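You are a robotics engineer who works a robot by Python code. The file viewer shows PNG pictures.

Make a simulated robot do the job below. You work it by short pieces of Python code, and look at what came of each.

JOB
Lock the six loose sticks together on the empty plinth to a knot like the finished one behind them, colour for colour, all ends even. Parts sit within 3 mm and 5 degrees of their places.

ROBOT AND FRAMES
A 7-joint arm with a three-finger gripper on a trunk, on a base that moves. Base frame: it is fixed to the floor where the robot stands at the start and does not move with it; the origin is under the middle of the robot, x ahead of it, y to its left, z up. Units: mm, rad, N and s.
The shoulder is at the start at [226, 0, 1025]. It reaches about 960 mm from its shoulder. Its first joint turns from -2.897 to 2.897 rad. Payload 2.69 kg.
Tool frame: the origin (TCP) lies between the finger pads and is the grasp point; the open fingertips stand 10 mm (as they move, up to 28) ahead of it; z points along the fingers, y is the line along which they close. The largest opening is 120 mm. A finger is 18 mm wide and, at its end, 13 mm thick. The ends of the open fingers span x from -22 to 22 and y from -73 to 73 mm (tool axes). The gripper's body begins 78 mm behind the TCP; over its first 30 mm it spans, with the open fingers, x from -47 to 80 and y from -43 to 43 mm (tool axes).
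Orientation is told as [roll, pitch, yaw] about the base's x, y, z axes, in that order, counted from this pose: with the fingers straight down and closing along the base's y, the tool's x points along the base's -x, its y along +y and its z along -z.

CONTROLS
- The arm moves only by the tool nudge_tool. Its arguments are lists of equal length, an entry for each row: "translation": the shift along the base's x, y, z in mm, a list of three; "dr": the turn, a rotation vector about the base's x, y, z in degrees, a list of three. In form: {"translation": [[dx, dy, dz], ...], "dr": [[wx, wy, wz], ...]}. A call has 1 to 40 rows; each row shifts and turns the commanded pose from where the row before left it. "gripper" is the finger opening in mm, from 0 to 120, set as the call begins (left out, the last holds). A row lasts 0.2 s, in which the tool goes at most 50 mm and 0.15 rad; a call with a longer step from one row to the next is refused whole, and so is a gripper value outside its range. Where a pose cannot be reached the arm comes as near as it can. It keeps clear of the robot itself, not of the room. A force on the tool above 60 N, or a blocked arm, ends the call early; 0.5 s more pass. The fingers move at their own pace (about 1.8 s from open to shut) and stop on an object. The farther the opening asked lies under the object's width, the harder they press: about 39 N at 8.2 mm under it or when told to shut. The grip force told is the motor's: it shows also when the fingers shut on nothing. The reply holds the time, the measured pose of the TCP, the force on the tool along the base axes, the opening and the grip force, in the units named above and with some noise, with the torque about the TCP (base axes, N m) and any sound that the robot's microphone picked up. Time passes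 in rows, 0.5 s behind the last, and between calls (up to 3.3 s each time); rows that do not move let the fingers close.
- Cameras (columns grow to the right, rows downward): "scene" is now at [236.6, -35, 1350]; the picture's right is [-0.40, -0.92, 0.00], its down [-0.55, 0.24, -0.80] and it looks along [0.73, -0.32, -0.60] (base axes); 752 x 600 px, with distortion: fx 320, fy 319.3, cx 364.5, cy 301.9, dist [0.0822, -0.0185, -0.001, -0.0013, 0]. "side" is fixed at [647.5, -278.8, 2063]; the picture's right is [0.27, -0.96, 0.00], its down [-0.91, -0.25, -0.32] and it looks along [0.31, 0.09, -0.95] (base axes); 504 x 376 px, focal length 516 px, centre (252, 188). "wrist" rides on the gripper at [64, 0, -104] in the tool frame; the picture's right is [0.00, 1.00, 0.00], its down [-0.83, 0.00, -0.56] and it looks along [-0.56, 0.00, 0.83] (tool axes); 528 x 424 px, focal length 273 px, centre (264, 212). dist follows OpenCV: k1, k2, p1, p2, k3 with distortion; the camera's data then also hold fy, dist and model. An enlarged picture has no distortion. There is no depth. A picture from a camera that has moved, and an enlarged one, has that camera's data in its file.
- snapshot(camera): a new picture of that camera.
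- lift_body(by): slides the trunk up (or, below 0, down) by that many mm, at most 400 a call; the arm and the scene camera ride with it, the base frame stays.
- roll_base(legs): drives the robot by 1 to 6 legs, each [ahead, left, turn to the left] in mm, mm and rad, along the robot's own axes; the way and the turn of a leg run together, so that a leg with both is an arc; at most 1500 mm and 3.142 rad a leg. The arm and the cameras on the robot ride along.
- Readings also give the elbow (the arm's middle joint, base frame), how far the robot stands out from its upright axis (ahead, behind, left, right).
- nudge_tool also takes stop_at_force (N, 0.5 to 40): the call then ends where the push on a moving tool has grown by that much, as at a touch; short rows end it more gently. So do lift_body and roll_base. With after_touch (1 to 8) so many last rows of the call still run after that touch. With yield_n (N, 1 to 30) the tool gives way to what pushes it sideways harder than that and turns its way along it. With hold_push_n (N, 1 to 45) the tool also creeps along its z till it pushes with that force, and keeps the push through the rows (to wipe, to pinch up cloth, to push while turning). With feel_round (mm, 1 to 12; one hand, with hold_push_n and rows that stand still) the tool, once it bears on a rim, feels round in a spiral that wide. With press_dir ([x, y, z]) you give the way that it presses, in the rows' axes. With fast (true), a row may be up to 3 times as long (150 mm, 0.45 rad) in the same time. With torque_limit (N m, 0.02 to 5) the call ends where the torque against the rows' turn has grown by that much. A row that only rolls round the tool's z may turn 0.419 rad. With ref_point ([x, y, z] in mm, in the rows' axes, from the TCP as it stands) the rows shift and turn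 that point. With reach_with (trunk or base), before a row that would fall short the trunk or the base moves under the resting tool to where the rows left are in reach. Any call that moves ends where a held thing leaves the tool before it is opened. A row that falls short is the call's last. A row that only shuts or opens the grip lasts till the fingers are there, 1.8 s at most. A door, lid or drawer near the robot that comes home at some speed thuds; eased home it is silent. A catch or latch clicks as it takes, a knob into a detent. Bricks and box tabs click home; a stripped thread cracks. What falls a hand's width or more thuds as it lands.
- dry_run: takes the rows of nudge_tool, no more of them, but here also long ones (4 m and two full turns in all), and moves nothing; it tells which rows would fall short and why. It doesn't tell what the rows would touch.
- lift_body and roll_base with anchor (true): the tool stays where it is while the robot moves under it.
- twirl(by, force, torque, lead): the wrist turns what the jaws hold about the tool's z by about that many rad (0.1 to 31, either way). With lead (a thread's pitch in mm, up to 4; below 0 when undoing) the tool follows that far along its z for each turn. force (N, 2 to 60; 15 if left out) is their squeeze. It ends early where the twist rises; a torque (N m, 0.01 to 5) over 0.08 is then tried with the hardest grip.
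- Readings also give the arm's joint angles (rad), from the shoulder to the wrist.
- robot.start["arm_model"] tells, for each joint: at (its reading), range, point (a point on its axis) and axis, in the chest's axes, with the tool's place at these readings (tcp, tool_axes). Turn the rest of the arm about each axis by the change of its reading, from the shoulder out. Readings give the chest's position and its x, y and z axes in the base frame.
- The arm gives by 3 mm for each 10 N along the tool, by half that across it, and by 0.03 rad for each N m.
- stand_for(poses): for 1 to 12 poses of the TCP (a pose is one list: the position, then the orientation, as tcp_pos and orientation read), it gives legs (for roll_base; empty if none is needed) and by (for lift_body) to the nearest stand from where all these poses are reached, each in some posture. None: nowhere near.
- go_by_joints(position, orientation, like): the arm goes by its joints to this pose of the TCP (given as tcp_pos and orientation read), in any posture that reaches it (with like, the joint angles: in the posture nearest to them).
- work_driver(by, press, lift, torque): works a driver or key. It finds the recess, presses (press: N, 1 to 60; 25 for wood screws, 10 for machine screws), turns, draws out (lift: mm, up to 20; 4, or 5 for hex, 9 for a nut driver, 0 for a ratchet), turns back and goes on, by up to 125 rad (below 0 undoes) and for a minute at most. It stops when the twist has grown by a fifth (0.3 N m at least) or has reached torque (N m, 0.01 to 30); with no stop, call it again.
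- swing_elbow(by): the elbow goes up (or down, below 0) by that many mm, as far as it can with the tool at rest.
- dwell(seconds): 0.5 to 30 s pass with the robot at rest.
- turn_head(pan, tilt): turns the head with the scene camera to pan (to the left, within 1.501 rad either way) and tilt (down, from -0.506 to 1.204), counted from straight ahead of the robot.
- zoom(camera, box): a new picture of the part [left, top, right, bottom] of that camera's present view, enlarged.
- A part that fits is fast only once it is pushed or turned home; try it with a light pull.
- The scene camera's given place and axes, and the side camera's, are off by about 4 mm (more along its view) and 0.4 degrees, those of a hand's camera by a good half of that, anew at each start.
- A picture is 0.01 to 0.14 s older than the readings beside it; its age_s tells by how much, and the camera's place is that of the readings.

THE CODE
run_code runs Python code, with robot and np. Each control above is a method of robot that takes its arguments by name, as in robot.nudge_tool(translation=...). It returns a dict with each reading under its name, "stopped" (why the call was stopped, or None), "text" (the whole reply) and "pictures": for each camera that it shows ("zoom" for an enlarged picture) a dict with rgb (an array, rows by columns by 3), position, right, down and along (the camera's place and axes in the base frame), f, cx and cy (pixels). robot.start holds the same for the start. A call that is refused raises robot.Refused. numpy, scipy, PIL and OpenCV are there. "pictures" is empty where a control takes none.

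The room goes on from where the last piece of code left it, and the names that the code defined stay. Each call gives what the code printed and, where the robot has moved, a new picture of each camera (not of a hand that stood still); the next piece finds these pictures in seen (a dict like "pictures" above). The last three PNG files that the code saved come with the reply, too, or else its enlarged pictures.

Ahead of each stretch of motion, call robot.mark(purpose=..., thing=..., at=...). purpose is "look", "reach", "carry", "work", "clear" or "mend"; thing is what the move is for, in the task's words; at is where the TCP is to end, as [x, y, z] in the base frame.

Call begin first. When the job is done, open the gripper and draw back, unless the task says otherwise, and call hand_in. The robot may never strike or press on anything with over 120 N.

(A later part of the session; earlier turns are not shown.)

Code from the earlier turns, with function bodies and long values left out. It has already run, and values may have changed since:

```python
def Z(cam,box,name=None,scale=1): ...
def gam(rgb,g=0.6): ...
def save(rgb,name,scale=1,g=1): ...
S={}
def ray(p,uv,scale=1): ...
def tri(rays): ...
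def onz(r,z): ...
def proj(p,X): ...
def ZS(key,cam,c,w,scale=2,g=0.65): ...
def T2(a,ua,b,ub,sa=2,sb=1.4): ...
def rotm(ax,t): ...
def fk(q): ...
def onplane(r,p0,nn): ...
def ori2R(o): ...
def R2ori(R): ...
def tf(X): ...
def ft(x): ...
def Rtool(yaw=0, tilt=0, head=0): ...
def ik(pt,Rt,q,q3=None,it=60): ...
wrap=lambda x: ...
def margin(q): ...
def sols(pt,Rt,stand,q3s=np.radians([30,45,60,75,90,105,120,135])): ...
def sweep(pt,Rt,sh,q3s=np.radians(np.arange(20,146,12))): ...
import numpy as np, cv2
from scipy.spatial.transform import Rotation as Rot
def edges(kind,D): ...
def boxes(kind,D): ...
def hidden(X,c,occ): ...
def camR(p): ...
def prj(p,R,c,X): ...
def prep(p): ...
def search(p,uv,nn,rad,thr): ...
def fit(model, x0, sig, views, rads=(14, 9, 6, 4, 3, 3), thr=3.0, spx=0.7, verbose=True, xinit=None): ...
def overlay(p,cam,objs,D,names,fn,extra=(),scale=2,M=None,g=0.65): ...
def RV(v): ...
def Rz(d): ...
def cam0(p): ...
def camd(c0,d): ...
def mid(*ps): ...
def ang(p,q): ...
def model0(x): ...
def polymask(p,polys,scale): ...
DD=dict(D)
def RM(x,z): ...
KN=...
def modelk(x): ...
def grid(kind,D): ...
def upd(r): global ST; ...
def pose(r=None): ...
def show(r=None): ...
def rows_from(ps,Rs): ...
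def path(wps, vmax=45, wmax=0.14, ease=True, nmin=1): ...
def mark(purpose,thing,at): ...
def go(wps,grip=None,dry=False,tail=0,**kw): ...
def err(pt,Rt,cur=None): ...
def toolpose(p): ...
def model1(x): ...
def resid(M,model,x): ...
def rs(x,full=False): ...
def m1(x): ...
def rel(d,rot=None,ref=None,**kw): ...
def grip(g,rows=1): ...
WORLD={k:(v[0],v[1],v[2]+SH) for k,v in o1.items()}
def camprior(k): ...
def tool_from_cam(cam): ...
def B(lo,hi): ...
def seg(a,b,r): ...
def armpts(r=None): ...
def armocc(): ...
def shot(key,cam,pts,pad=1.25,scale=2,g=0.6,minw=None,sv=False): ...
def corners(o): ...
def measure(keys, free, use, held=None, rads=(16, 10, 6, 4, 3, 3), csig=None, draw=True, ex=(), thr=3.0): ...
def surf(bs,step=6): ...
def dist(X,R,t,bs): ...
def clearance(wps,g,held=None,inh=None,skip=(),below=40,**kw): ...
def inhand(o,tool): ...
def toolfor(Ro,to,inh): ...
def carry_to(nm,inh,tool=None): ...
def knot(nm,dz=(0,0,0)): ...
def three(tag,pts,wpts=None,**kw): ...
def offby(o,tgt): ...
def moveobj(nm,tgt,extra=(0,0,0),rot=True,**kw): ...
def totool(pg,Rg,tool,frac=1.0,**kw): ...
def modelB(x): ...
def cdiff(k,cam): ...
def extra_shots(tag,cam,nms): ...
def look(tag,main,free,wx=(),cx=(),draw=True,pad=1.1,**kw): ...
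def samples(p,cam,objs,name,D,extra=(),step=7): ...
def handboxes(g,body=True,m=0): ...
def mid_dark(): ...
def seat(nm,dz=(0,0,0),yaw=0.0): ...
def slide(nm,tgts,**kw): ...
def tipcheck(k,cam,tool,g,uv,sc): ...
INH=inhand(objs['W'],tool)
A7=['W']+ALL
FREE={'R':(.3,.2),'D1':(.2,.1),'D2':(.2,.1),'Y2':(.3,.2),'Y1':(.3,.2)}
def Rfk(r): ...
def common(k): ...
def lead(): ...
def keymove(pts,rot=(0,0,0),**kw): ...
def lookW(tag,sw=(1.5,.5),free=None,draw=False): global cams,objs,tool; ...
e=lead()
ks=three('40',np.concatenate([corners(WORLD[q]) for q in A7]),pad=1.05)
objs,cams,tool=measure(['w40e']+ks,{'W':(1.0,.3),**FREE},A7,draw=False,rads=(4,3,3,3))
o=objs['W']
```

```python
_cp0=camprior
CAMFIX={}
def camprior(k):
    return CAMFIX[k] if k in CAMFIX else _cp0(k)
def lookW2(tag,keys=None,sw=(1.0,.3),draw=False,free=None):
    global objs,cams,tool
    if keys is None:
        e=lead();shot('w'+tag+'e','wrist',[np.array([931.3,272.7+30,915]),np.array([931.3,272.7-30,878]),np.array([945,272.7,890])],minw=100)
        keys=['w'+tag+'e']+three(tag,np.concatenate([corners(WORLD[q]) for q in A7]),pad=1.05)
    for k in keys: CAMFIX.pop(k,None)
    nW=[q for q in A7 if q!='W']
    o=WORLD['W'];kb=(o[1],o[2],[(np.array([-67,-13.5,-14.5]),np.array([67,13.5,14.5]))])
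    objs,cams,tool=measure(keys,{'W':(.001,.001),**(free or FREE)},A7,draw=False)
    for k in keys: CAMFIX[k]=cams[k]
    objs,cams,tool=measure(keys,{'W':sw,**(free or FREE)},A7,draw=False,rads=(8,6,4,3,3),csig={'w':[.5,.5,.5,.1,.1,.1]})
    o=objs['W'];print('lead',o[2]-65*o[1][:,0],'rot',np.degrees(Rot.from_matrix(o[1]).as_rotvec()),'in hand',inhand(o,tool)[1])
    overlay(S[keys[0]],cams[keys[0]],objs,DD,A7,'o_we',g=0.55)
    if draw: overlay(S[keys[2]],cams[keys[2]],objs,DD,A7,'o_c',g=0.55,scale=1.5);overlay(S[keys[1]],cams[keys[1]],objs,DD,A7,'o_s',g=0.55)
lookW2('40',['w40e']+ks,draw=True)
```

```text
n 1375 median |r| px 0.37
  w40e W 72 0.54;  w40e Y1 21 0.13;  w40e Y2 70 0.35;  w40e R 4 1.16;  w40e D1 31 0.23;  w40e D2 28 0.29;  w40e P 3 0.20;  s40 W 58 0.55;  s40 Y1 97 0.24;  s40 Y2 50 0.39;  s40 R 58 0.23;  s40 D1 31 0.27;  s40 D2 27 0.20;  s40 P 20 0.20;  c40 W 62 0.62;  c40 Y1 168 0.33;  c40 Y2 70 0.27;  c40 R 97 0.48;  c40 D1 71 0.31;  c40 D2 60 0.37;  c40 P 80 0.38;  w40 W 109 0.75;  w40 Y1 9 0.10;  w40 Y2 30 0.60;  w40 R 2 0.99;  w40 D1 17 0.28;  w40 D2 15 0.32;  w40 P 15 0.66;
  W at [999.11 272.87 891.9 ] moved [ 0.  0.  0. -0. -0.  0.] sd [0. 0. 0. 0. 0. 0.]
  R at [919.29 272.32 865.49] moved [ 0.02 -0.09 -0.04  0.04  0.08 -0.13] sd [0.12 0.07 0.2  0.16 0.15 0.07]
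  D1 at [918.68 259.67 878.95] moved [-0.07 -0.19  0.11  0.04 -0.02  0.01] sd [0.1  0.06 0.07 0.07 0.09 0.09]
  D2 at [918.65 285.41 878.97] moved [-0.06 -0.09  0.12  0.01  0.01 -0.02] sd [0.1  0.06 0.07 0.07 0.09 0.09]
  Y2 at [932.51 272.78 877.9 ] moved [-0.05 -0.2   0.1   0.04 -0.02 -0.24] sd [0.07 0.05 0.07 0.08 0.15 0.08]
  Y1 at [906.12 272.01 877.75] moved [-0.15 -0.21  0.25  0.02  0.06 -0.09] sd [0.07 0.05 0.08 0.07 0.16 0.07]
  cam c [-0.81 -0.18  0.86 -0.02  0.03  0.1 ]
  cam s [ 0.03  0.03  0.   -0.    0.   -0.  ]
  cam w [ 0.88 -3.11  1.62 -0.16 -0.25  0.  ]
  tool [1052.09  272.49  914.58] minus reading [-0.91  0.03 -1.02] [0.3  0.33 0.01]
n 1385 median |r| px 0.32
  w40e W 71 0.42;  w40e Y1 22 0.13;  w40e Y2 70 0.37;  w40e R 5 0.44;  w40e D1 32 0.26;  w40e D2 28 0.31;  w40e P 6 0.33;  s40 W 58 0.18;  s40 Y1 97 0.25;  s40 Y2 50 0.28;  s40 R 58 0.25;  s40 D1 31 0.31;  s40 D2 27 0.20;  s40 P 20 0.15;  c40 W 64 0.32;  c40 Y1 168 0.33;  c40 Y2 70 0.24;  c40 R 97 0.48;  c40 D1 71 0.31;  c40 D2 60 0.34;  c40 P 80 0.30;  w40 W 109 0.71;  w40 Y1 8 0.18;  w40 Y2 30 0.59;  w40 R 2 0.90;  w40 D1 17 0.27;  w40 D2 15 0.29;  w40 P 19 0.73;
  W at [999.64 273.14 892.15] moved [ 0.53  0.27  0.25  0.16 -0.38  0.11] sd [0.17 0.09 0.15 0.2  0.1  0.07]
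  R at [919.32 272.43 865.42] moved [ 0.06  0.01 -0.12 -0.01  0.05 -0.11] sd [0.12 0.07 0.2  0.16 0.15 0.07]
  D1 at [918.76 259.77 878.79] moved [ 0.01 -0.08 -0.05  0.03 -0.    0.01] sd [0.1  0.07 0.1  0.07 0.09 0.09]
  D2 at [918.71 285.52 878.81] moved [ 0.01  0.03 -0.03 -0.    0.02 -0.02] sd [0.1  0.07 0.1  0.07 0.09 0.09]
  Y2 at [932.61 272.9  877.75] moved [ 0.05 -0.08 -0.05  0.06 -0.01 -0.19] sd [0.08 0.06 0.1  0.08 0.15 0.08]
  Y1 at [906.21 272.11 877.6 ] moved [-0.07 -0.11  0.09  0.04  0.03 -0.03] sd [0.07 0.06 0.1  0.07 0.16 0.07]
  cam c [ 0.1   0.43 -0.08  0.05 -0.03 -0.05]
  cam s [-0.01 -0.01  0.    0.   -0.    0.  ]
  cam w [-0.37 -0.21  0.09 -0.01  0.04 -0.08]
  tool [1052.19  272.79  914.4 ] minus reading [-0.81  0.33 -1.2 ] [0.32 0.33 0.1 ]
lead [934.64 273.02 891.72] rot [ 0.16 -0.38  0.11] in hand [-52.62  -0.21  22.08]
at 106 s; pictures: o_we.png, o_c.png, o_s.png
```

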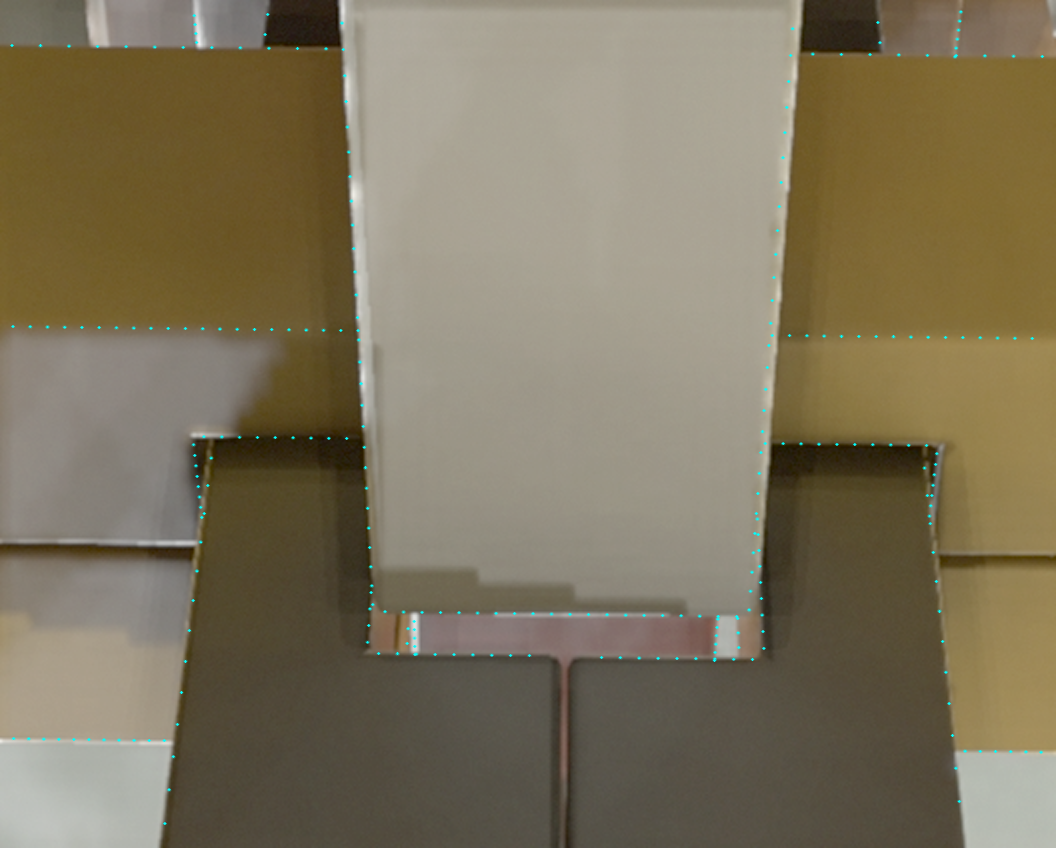

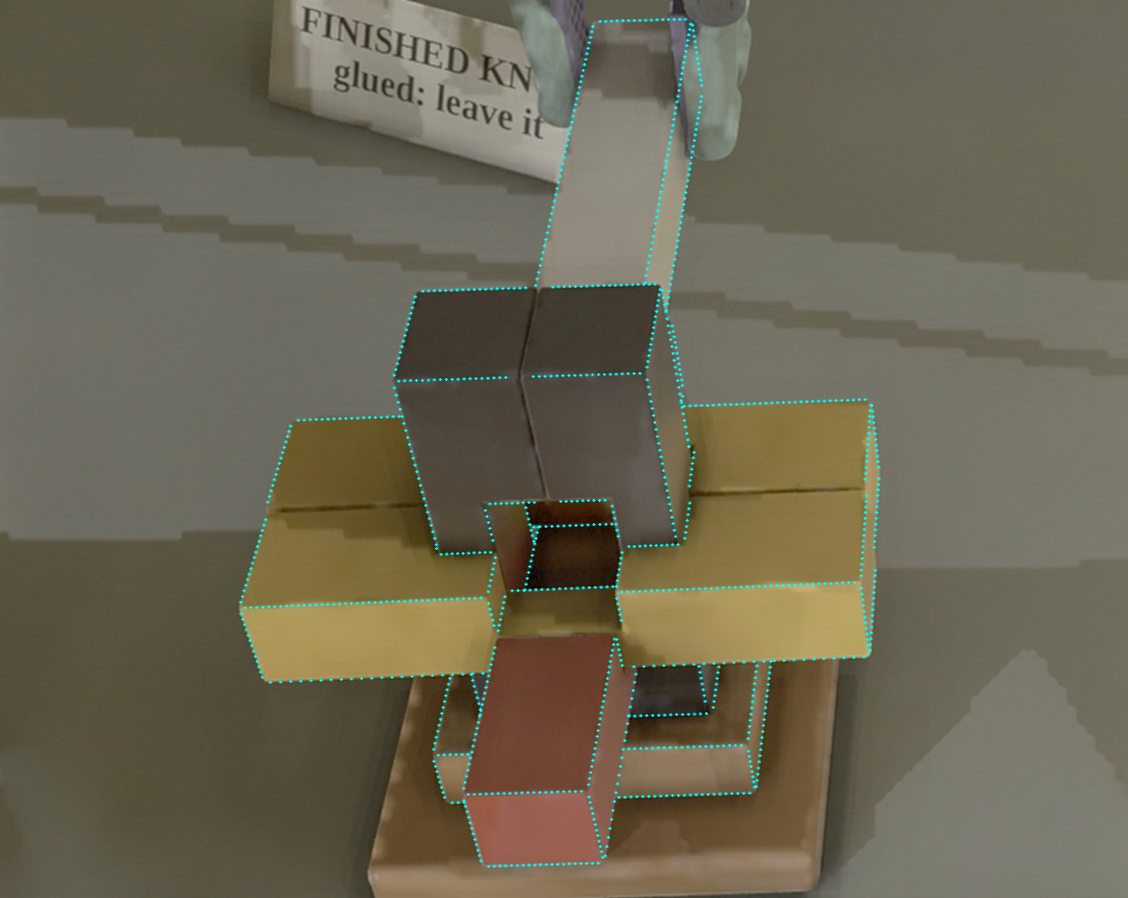

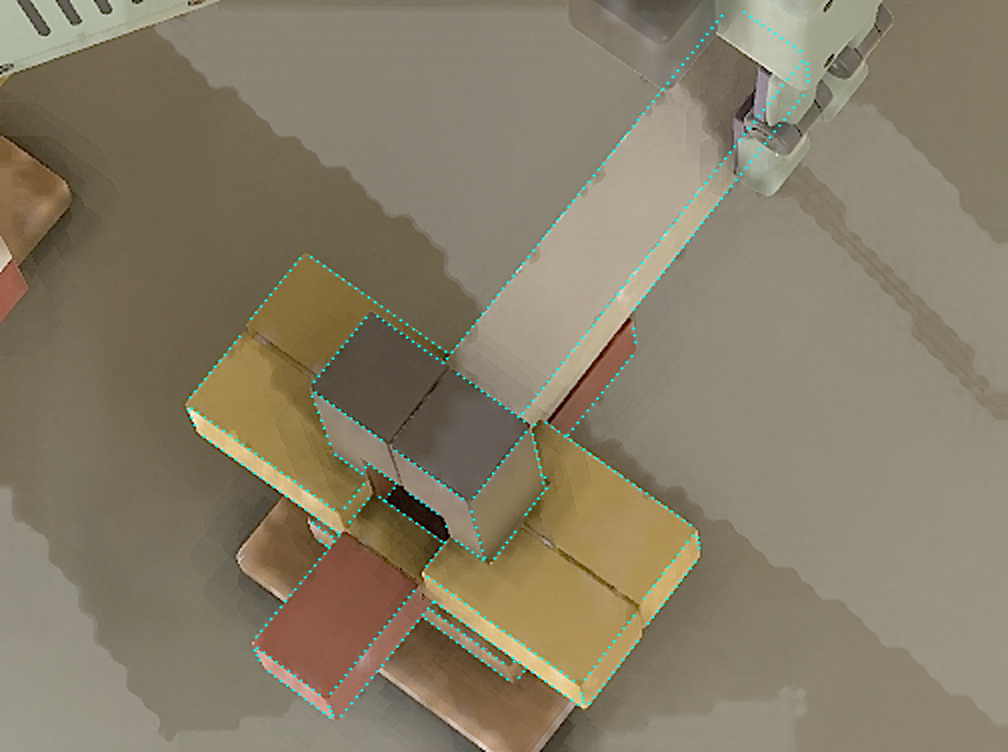

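```python
for k in A7: WORLD[k]=objs[k]
p,R=pose();e=lead()
mark('work','white key stick',p+np.array([909,272.45,891.7])-e)
r=keymove([[931.5,272.75,891.7],[928,272.7,891.7],[909,272.45,891.7]],vmax=1.6,stop_at_force=2.5)
print(lead())
lookW2('41',draw=True)
```

```text
t 110.2 tcp(b,a,z) [1026.74  271.38  915.3 ] F [ 0.63  0.03 -0.9 ] gap 25.8 grip 34.8 stopped None
  q [-0.68  1.83  1.49  1.66  1.32  1.63 -0.64] elbow [ 716.  458. 1122.] chest z 1026.5
{"joints allow a turn about the tool's z of": [3.665, -2.443]}
[909.   272.45 891.7 ]
n 1327 median |r| px 0.32
  w41e W 46 0.59;  w41e Y1 10 0.20;  w41e Y2 49 0.77;  w41e R 1 0.00;  w41e D1 30 0.30;  w41e D2 32 0.37;  s41 W 48 0.23;  s41 Y1 108 0.18;  s41 Y2 56 0.26;  s41 R 64 0.15;  s41 D1 33 0.21;  s41 D2 30 0.24;  s41 P 24 0.21;  c41 W 64 0.50;  c41 Y1 184 0.26;  c41 Y2 67 0.23;  c41 R 99 0.47;  c41 D1 78 0.27;  c41 D2 61 0.43;  c41 P 85 0.24;  w41 W 87 0.93;  w41 Y1 5 0.25;  w41 Y2 22 0.83;  w41 D1 17 0.26;  w41 D2 22 0.22;  w41 P 5 1.19;
  W at [974.   272.58 892.13] moved [-0.  0.  0. -0. -0. -0.] sd [0. 0. 0. 0. 0. 0.]
  R at [919.32 272.22 865.4 ] moved [ 0.   -0.21 -0.02  0.03 -0.   -0.08] sd [0.1  0.07 0.19 0.16 0.15 0.07]
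  D1 at [918.98 259.55 878.62] moved [ 0.23 -0.22 -0.17  0.03  0.02 -0.03] sd [0.1  0.07 0.09 0.07 0.09 0.09]
  D2 at [918.9  285.61 878.67] moved [ 0.19  0.09 -0.14 -0.03  0.02  0.02] sd [0.1  0.06 0.1  0.07 0.09 0.09]
  Y2 at [932.65 272.51 877.83] moved [ 0.04 -0.39  0.09 -0.04 -0.09 -0.27] sd [0.08 0.05 0.09 0.09 0.18 0.08]
  Y1 at [906.21 272.   877.79] moved [ 0.   -0.11  0.2   0.04  0.05 -0.04] sd [0.07 0.06 0.1  0.08 0.15 0.07]
  cam c [-0.29  0.42  0.68  0.08 -0.05  0.  ]
  cam s [ 0.03 -0.01  0.01  0.    0.    0.  ]
  cam w [ 0.2  -3.36  0.33 -0.46 -0.23 -0.16]
  tool [1026.69  272.16  914.65] minus reading [-0.06  0.78 -0.65] [0.23 0.52 0.22]
n 1342 median |r| px 0.35
  w41e W 44 1.06;  w41e Y1 11 0.17;  w41e Y2 51 0.63;  w41e R 1 0.27;  w41e D1 28 0.29;  w41e D2 32 0.33;  s41 W 60 0.19;  s41 Y1 108 0.24;  s41 Y2 56 0.30;  s41 R 74 0.21;  s41 D1 29 0.42;  s41 D2 27 0.26;  s41 P 23 0.21;  c41 W 66 0.46;  c41 Y1 184 0.27;  c41 Y2 67 0.28;  c41 R 100 0.42;  c41 D1 67 0.26;  c41 D2 55 0.46;  c41 P 85 0.26;  w41 W 94 0.82;  w41 Y1 5 0.30;  w41 Y2 26 0.65;  w41 D1 18 0.37;  w41 D2 23 0.34;  w41 P 8 1.04;
  W at [973.24 272.4  892.75] moved [-0.75 -0.17  0.62  0.07  0.15  0.13] sd [0.12 0.08 0.16 0.2  0.14 0.07]
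  R at [919.37 272.3  865.31] moved [ 0.05 -0.13 -0.11 -0.01 -0.08 -0.05] sd [0.1  0.07 0.18 0.16 0.15 0.07]
  D1 at [918.78 259.6  878.76] moved [ 0.02 -0.17 -0.03  0.03  0.01  0.02] sd [0.11 0.08 0.11 0.07 0.09 0.09]
  D2 at [918.69 285.52 878.78] moved [-0.02 -0.   -0.03 -0.04  0.03 -0.01] sd [0.1  0.08 0.1  0.07 0.09 0.09]
  Y2 at [932.64 272.62 877.75] moved [ 0.02 -0.28  0.   -0.01 -0.14 -0.22] sd [0.08 0.07 0.1  0.08 0.18 0.08]
  Y1 at [906.28 272.07 877.62] moved [ 0.07 -0.04  0.03  0.03  0.03 -0.03] sd [0.07 0.06 0.1  0.08 0.15 0.07]
  cam c [-0.18  0.14  0.31  0.01 -0.   -0.03]
  cam s [-0.01  0.    0.   -0.   -0.   -0.  ]
  cam w [-0.04  0.29  1.31 -0.02  0.   -0.03]
  tool [1025.68  272.19  913.74] minus reading [-1.06  0.82 -1.56] [0.25 0.54 0.25]
lead [908.25 272.13 892.48] rot [ 0.23 -0.24  0.24] in hand [-52.43  -0.1   21.01]
at 110 s; pictures: scene, wrist, side, o_we.png, o_c.png, o_s.png
```

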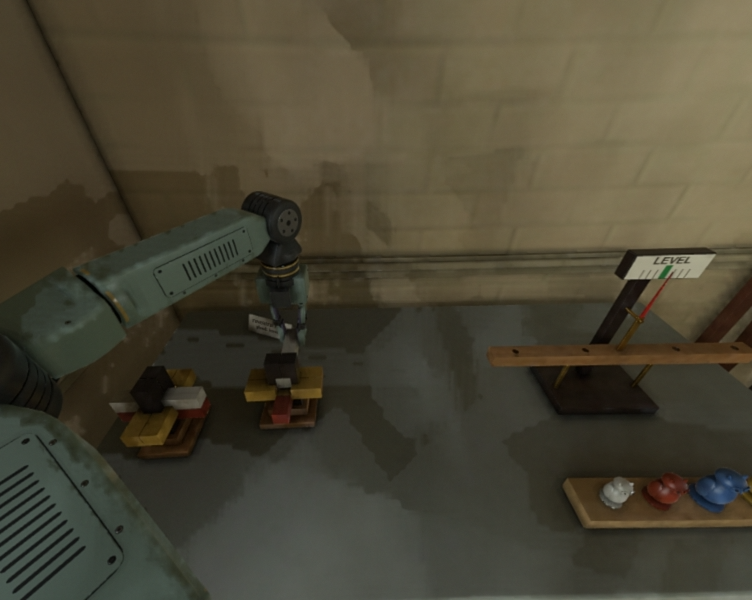

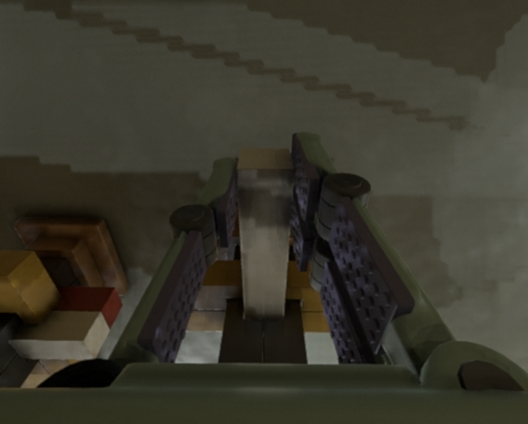

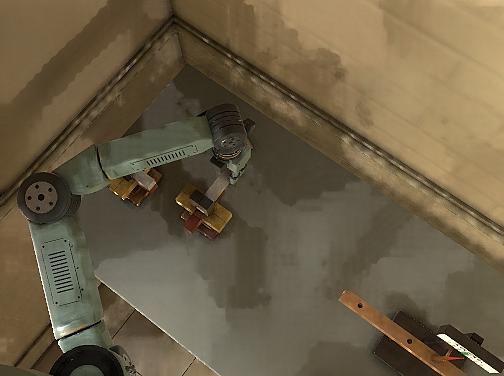

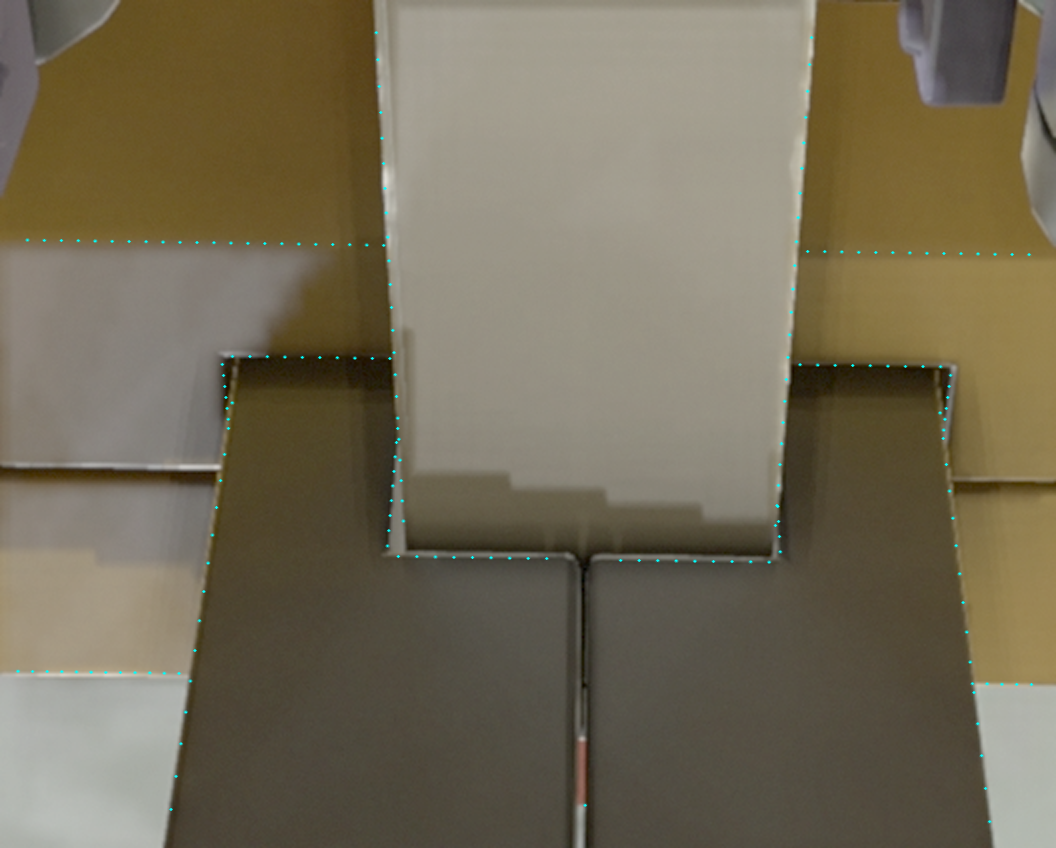

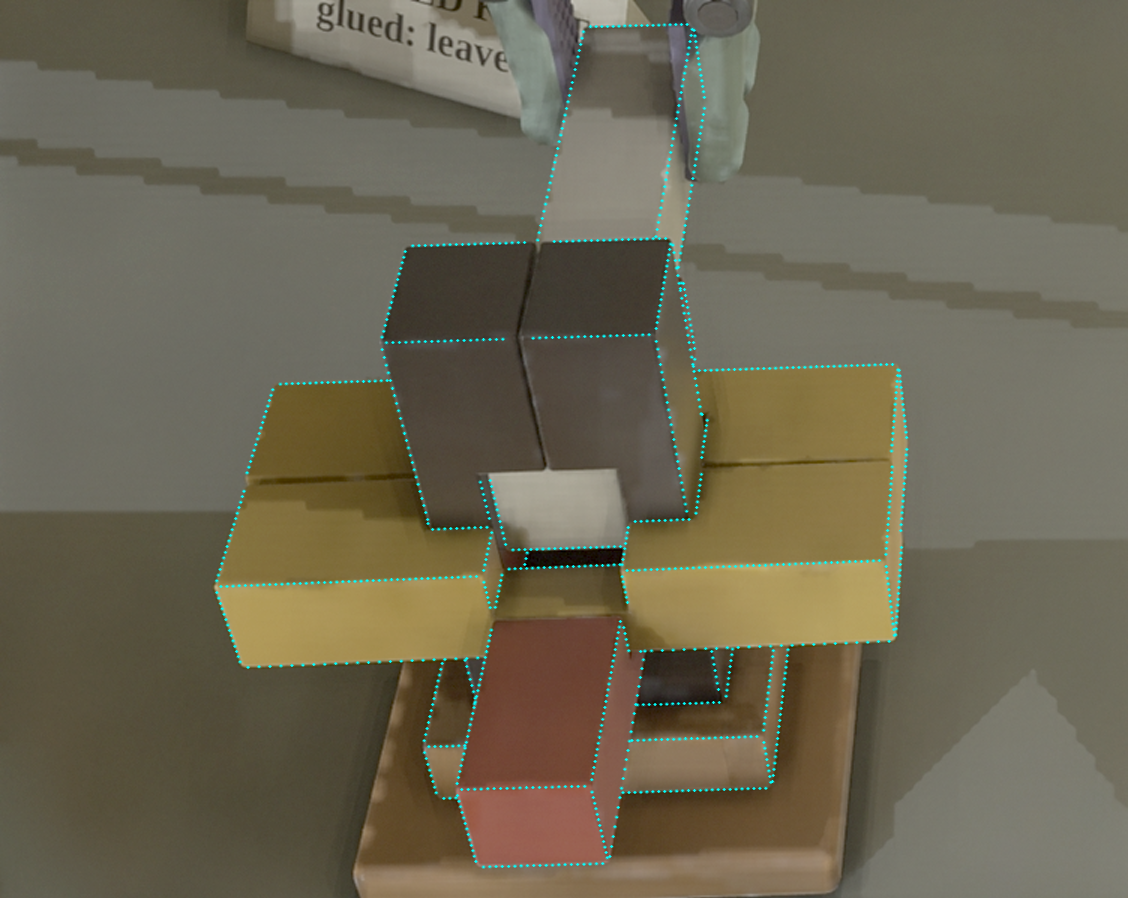

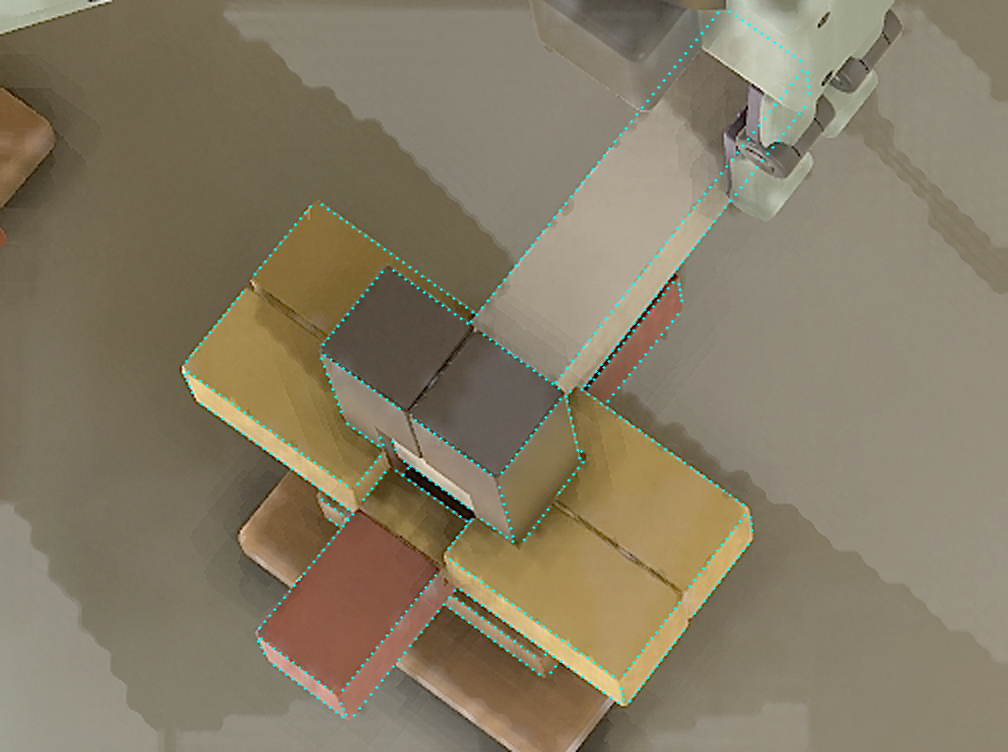

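```python
for k in A7: WORLD[k]=objs[k]
p,R=pose();e=lead();print(e)
tgt=np.array([855.0,272.3,891.7])
print(clearance([(p,R),(p+tgt-e,R)],25.8,'W',inhand(WORLD['W'],tool)))
mark('work','white key stick',p+tgt-e)
r=keymove([[904,272.25,892.2],[892,272.3,891.9],tgt],vmax=2.6,stop_at_force=2.5)
print(lead())
lookW2('42',draw=True)
```

```text
[908.25 272.13 892.48]
  clear hand ['D1 19.4@6/6', 'D2 24.5@6/6', 'R 8.5@6/6', 'Y1 32.1@6/6', 'Y2 5.9@6/6']
  clear held ['D1 -0.5@1/6', 'D2 -0.5@1/6', 'R 1.6@6/6', 'Y1 0.6@2/6', 'Y2 -0.0@0/6']
None
t 115.0 tcp(b,a,z) [973.55 272.38 913.9 ] F [-0.46  0.36 -0.6 ] gap 25.8 grip 34.2 stopped None
  q [-0.8   1.84  1.45  1.86  1.29  1.61 -0.72] elbow [ 677.  478. 1124.] chest z 1026.5
{"joints allow a turn about the tool's z of": [3.665, -2.269]}
[855.  272.3 891.7]
n 1088 median |r| px 0.35
  w42e W 30 0.62;  w42e Y2 5 0.45;  w42e D1 14 0.38;  w42e D2 14 0.30;  s42 W 54 0.58;  s42 Y1 111 0.24;  s42 Y2 41 0.46;  s42 R 27 0.20;  s42 D1 42 0.33;  s42 D2 37 0.11;  s42 P 24 0.15;  c42 W 76 0.34;  c42 Y1 154 0.33;  c42 Y2 67 0.19;  c42 R 47 0.54;  c42 D1 77 0.37;  c42 D2 54 0.38;  c42 P 82 0.28;  w42 W 53 0.58;  w42 Y2 24 0.34;  w42 R 19 0.57;  w42 D1 18 1.08;  w42 D2 18 0.61;
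  W at [920.   272.57 891.97] moved [ 0. -0. -0.  0.  0.  0.] sd [0. 0. 0. 0. 0. 0.]
  R at [918.96 272.24 865.67] moved [-0.41 -0.06  0.37 -0.08  0.    0.53] sd [0.1  0.08 0.19 0.18 0.18 0.08]
  D1 at [918.83 259.67 878.7 ] moved [ 0.06  0.07 -0.05 -0.06 -0.11  0.05] sd [0.09 0.08 0.1  0.08 0.08 0.09]
  D2 at [918.88 285.68 878.72] moved [ 0.19  0.16 -0.06 -0.03 -0.02  0.02] sd [0.09 0.07 0.09 0.08 0.08 0.09]
  Y2 at [932.17 272.45 878.02] moved [-0.46 -0.16  0.27 -0.05  0.1   0.38] sd [0.08 0.07 0.11 0.1  0.18 0.09]
  Y1 at [905.67 272.16 877.77] moved [-0.61  0.09  0.15  0.08 -0.08  0.33] sd [0.09 0.06 0.15 0.12 0.15 0.07]
  cam c [-0.97  0.23 -0.08  0.07  0.02  0.01]
  cam s [-0.02 -0.01 -0.    0.   -0.    0.  ]
  cam w [-0.22 -0.59  0.81  0.34 -0.24  0.22]
  tool [972.22 272.27 913.21] minus reading [-1.33 -0.11 -0.69] [ 0.16 -0.17 -0.07]
n 1107 median |r| px 0.34
  w42e W 36 0.99;  w42e Y2 7 0.39;  w42e D1 13 0.35;  w42e D2 15 0.54;  s42 W 53 0.45;  s42 Y1 111 0.25;  s42 Y2 41 0.54;  s42 R 27 0.22;  s42 D1 42 0.32;  s42 D2 37 0.19;  s42 P 25 0.11;  c42 W 81 0.26;  c42 Y1 154 0.31;  c42 Y2 67 0.19;  c42 R 47 0.55;  c42 D1 76 0.39;  c42 D2 53 0.34;  c42 P 82 0.27;  w42 W 61 0.51;  w42 Y2 21 0.58;  w42 R 19 0.28;  w42 D1 18 1.25;  w42 D2 21 0.93;
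  W at [920.16 272.43 891.63] moved [ 0.16 -0.14 -0.34 -0.06  0.07 -0.12] sd [0.11 0.08 0.15 0.21 0.12 0.06]
  R at [919.06 272.19 865.52] moved [-0.32 -0.11  0.22 -0.07  0.03  0.48] sd [0.1  0.09 0.19 0.18 0.18 0.08]
  D1 at [918.86 259.64 878.59] moved [ 0.08  0.04 -0.17 -0.06 -0.1   0.05] sd [0.1  0.09 0.11 0.08 0.08 0.09]
  D2 at [918.91 285.62 878.64] moved [ 0.22  0.1  -0.14 -0.02 -0.03  0.02] sd [0.1  0.09 0.11 0.08 0.08 0.09]
  Y2 at [932.24 272.44 877.91] moved [-0.4  -0.17  0.16 -0.08  0.07  0.31] sd [0.09 0.07 0.12 0.1  0.18 0.09]
  Y1 at [905.69 272.13 877.72] moved [-0.59  0.06  0.1   0.08 -0.09  0.32] sd [0.09 0.07 0.15 0.12 0.15 0.07]
  cam c [-0.01  0.31  0.21  0.02  0.    0.02]
  cam s [ 0.01  0.    0.   -0.    0.    0.  ]
  cam w [ 0.2  -0.21 -0.28 -0.02 -0.01  0.06]
  tool [972.52 272.09 913.35] minus reading [-1.03 -0.3  -0.55] [ 0.14 -0.15 -0.12]
lead [855.16 272.3  891.44] rot [ 0.17 -0.17  0.12] in hand [-52.61  -0.04  21.11]
at 115 s; pictures: scene, wrist, side, o_we.png, o_c.png, o_s.png
```

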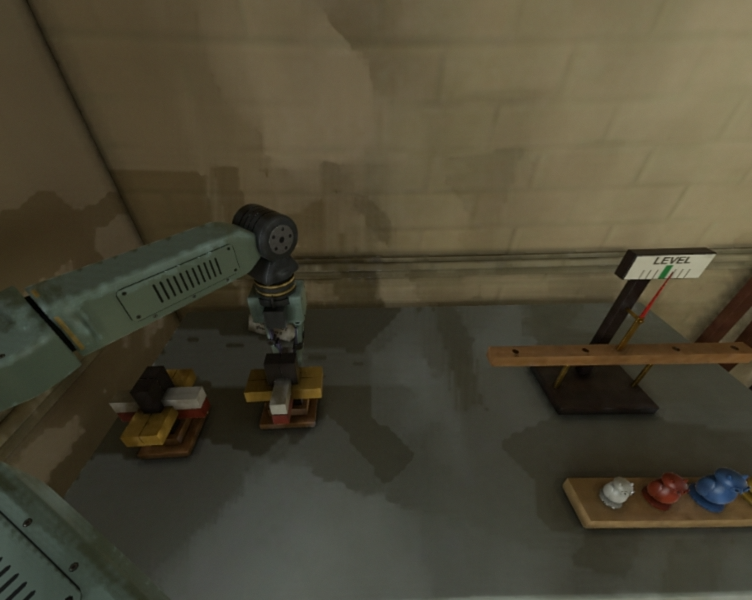

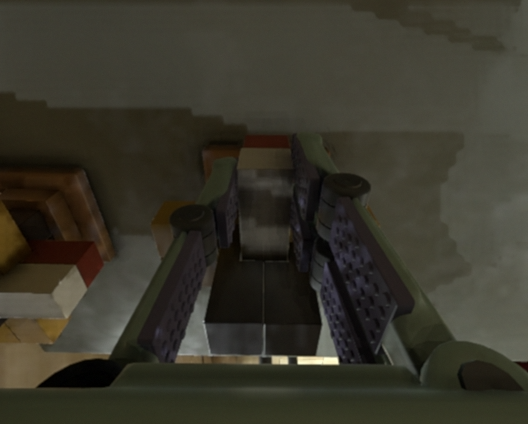

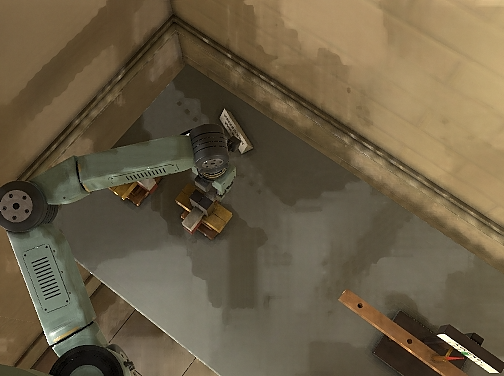

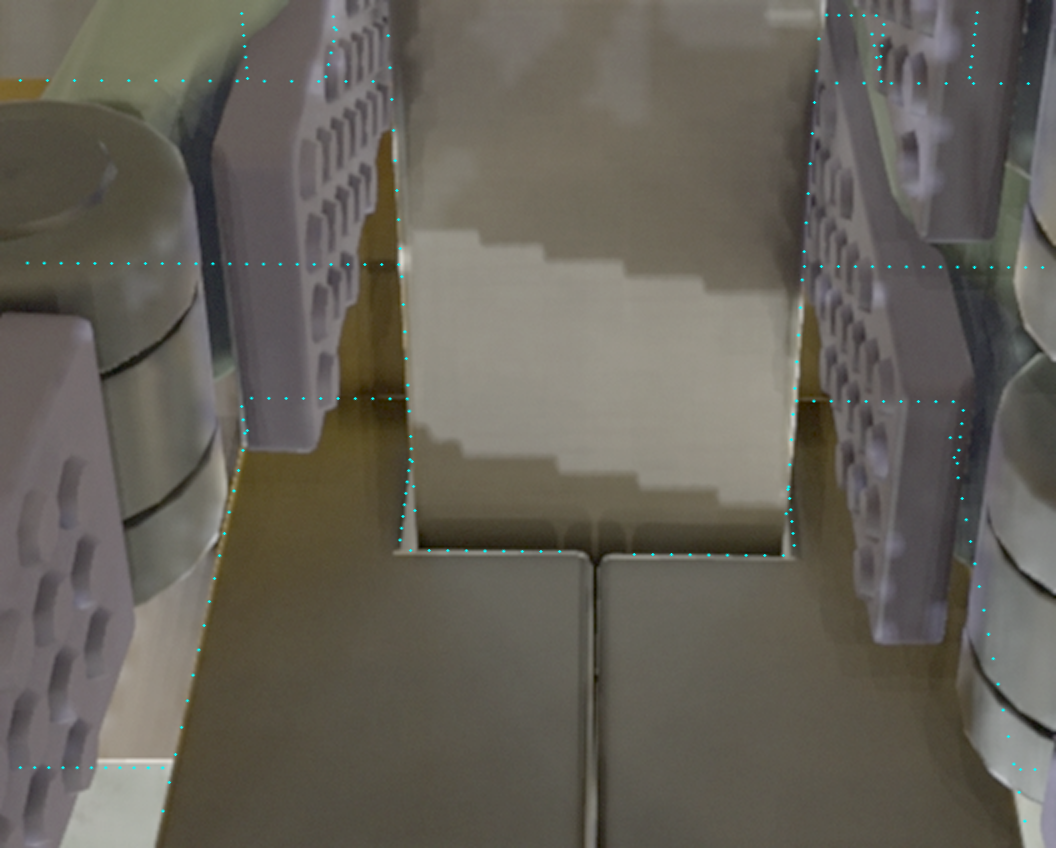

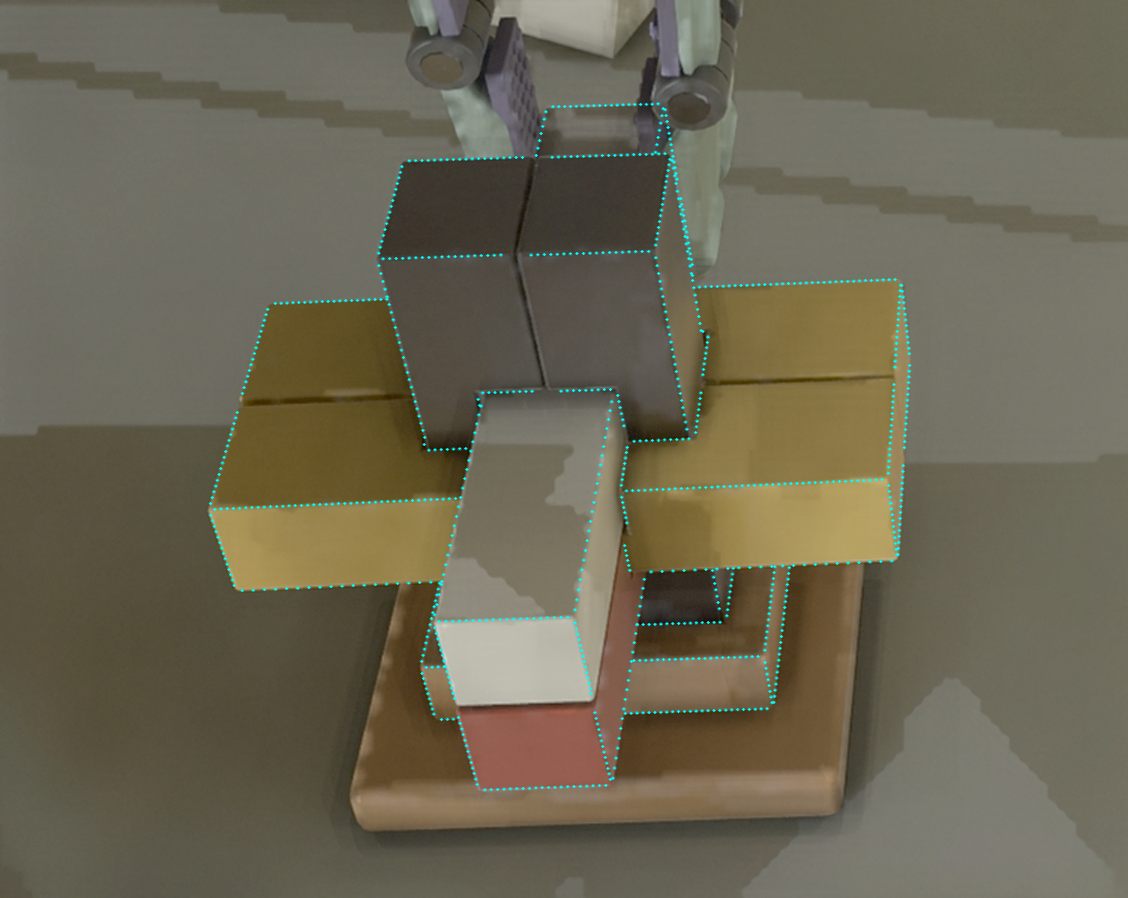

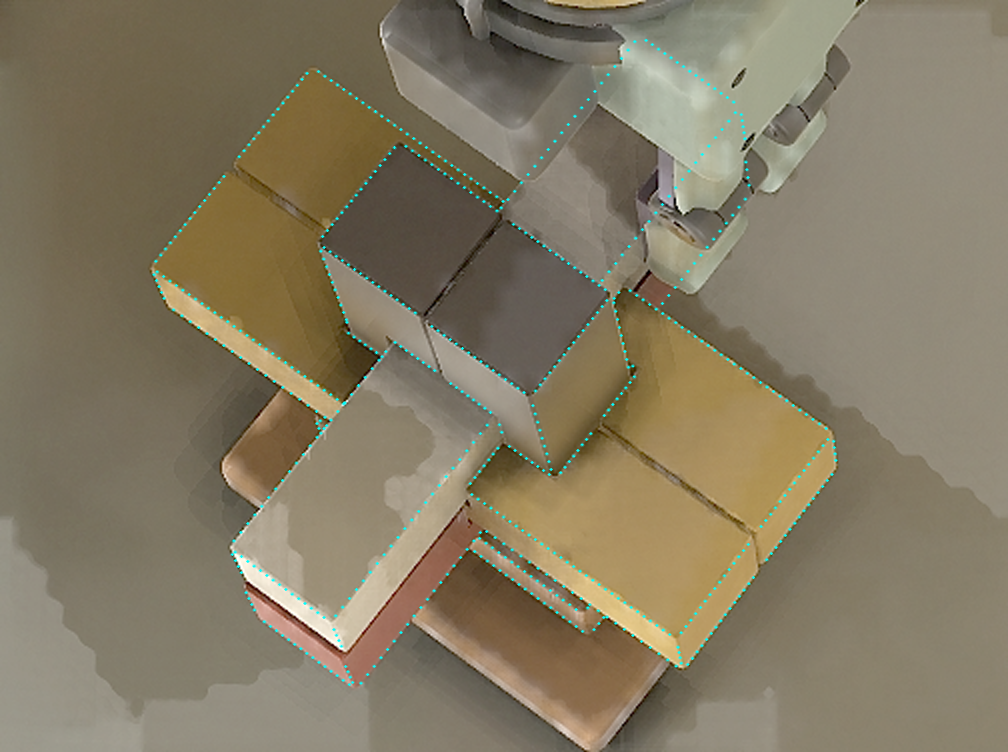

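```python
for k in A7: WORLD[k]=objs[k]
p,R=pose();e=lead()
d=np.array([-1.2,0,-0.8])
mark('work','white key stick',p+d)
r=keymove([e+d],vmax=0.6,stop_at_force=2.5)
lookW2('43',draw=True)
for k,n in [('W','W'),('R','R'),('Y1','YN'),('Y2','YF')]: print(k,objs[k][2]-mid_dark(),KN[n][2])
```

```text
t 116.2 tcp(b,a,z) [972.58 270.72 913.3 ] F [-0.22 -0.83 -1.1 ] gap 25.8 grip 34.5 stopped None
  q [-0.81  1.84  1.45  1.86  1.29  1.61 -0.72] elbow [ 677.  483. 1126.] chest z 1026.5
{"joints allow a turn about the tool's z of": [3.665, -2.269]}
n 1095 median |r| px 0.33
  w43e W 27 1.75;  w43e Y2 7 0.46;  w43e D1 14 0.19;  w43e D2 16 0.04;  s43 W 53 0.60;  s43 Y1 111 0.27;  s43 Y2 42 0.16;  s43 R 27 0.19;  s43 D1 42 0.41;  s43 D2 38 0.24;  s43 P 25 0.16;  c43 W 79 0.64;  c43 Y1 154 0.28;  c43 Y2 66 0.16;  c43 R 45 0.42;  c43 D1 79 0.32;  c43 D2 58 0.43;  c43 P 82 0.23;  w43 W 47 0.40;  w43 Y2 20 0.43;  w43 R 19 0.25;  w43 D1 19 1.30;  w43 D2 25 0.48;
  W at [918.96 272.43 890.83] moved [ 0. -0.  0.  0.  0.  0.] sd [0. 0. 0. 0. 0. 0.]
  R at [918.65 272.08 865.67] moved [-0.4  -0.11  0.14 -0.08 -0.05 -0.01] sd [0.1  0.07 0.18 0.18 0.18 0.07]
  D1 at [918.52 259.59 878.56] moved [-0.33 -0.06 -0.03  0.   -0.18  0.05] sd [0.09 0.07 0.1  0.07 0.08 0.09]
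  D2 at [918.9  285.74 878.41] moved [-0.01  0.13 -0.23  0.03 -0.07  0.06] sd [0.09 0.07 0.09 0.08 0.08 0.09]
  Y2 at [932.07 272.42 877.49] moved [-0.17 -0.03 -0.41  0.1   0.13  0.02] sd [0.08 0.07 0.11 0.11 0.18 0.09]
  Y1 at [905.33 272.06 877.72] moved [-0.36 -0.07 -0.    0.01 -0.11  0.01] sd [0.09 0.06 0.15 0.11 0.15 0.07]
  cam c [-0.86  0.79  0.69  0.1  -0.01  0.02]
  cam s [-0.01 -0.   -0.    0.   -0.    0.  ]
  cam w [ 1.6  -1.2   0.9  -0.05 -0.19  0.34]
  tool [971.63 272.16 912.92] minus reading [-0.95  1.44 -0.38] [ 0.08  0.11 -0.32]
n 1114 median |r| px 0.31
  w43e W 36 1.18;  w43e Y2 7 1.05;  w43e D1 14 0.36;  w43e D2 16 0.19;  s43 W 53 0.41;  s43 Y1 111 0.27;  s43 Y2 42 0.25;  s43 R 27 0.20;  s43 D1 42 0.33;  s43 D2 38 0.24;  s43 P 25 0.07;  c43 W 78 0.31;  c43 Y1 153 0.27;  c43 Y2 66 0.17;  c43 R 46 0.54;  c43 D1 79 0.30;  c43 D2 57 0.47;  c43 P 81 0.19;  w43 W 61 0.49;  w43 Y2 20 0.46;  w43 R 19 0.18;  w43 D1 20 1.38;  w43 D2 23 0.41;
  W at [919.22 272.39 891.22] moved [ 0.27 -0.04  0.39  0.01  0.14  0.01] sd [0.11 0.08 0.15 0.22 0.12 0.06]
  R at [918.74 272.09 865.65] moved [-0.32 -0.09  0.12 -0.1  -0.03 -0.06] sd [0.1  0.08 0.19 0.18 0.18 0.08]
  D1 at [918.6  259.55 878.57] moved [-0.26 -0.1  -0.02 -0.01 -0.17  0.05] sd [0.1  0.09 0.11 0.07 0.08 0.09]
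  D2 at [918.97 285.7  878.44] moved [ 0.06  0.08 -0.2  -0.   -0.06  0.05] sd [0.09 0.09 0.11 0.08 0.08 0.09]
  Y2 at [932.07 272.38 877.68] moved [-0.17 -0.07 -0.23 -0.02  0.14 -0.08] sd [0.09 0.07 0.12 0.1  0.18 0.09]
  Y1 at [905.37 272.04 877.83] moved [-0.32 -0.09  0.1   0.01 -0.12  0.  ] sd [0.09 0.07 0.15 0.12 0.15 0.07]
  cam c [ 0.11  0.02 -0.07  0.01 -0.01  0.  ]
  cam s [ 0.01 -0.02  0.    0.    0.    0.  ]
  cam w [ 0.17 -0.13 -0.18 -0.01 -0.04 -0.07]
  tool [971.81 272.08 913.01] minus reading [-0.77  1.36 -0.29] [ 0.15  0.13 -0.28]
lead [854.22 272.25 891.19] rot [ 0.18 -0.03  0.13] in hand [-52.69   0.11  21.53]
W [ 0.34 -0.24 12.61] [0, 0, 11.8]
R [ -0.14  -0.54 -12.97] [0, 0, -13.4]
Y1 [-13.51  -0.59  -0.79] [-13, 0, -0.8]
Y2 [13.18 -0.25 -0.94] [13, 0, -1.1]
at 116 s; pictures: scene, wrist, side, o_we.png, o_c.png, o_s.png
```

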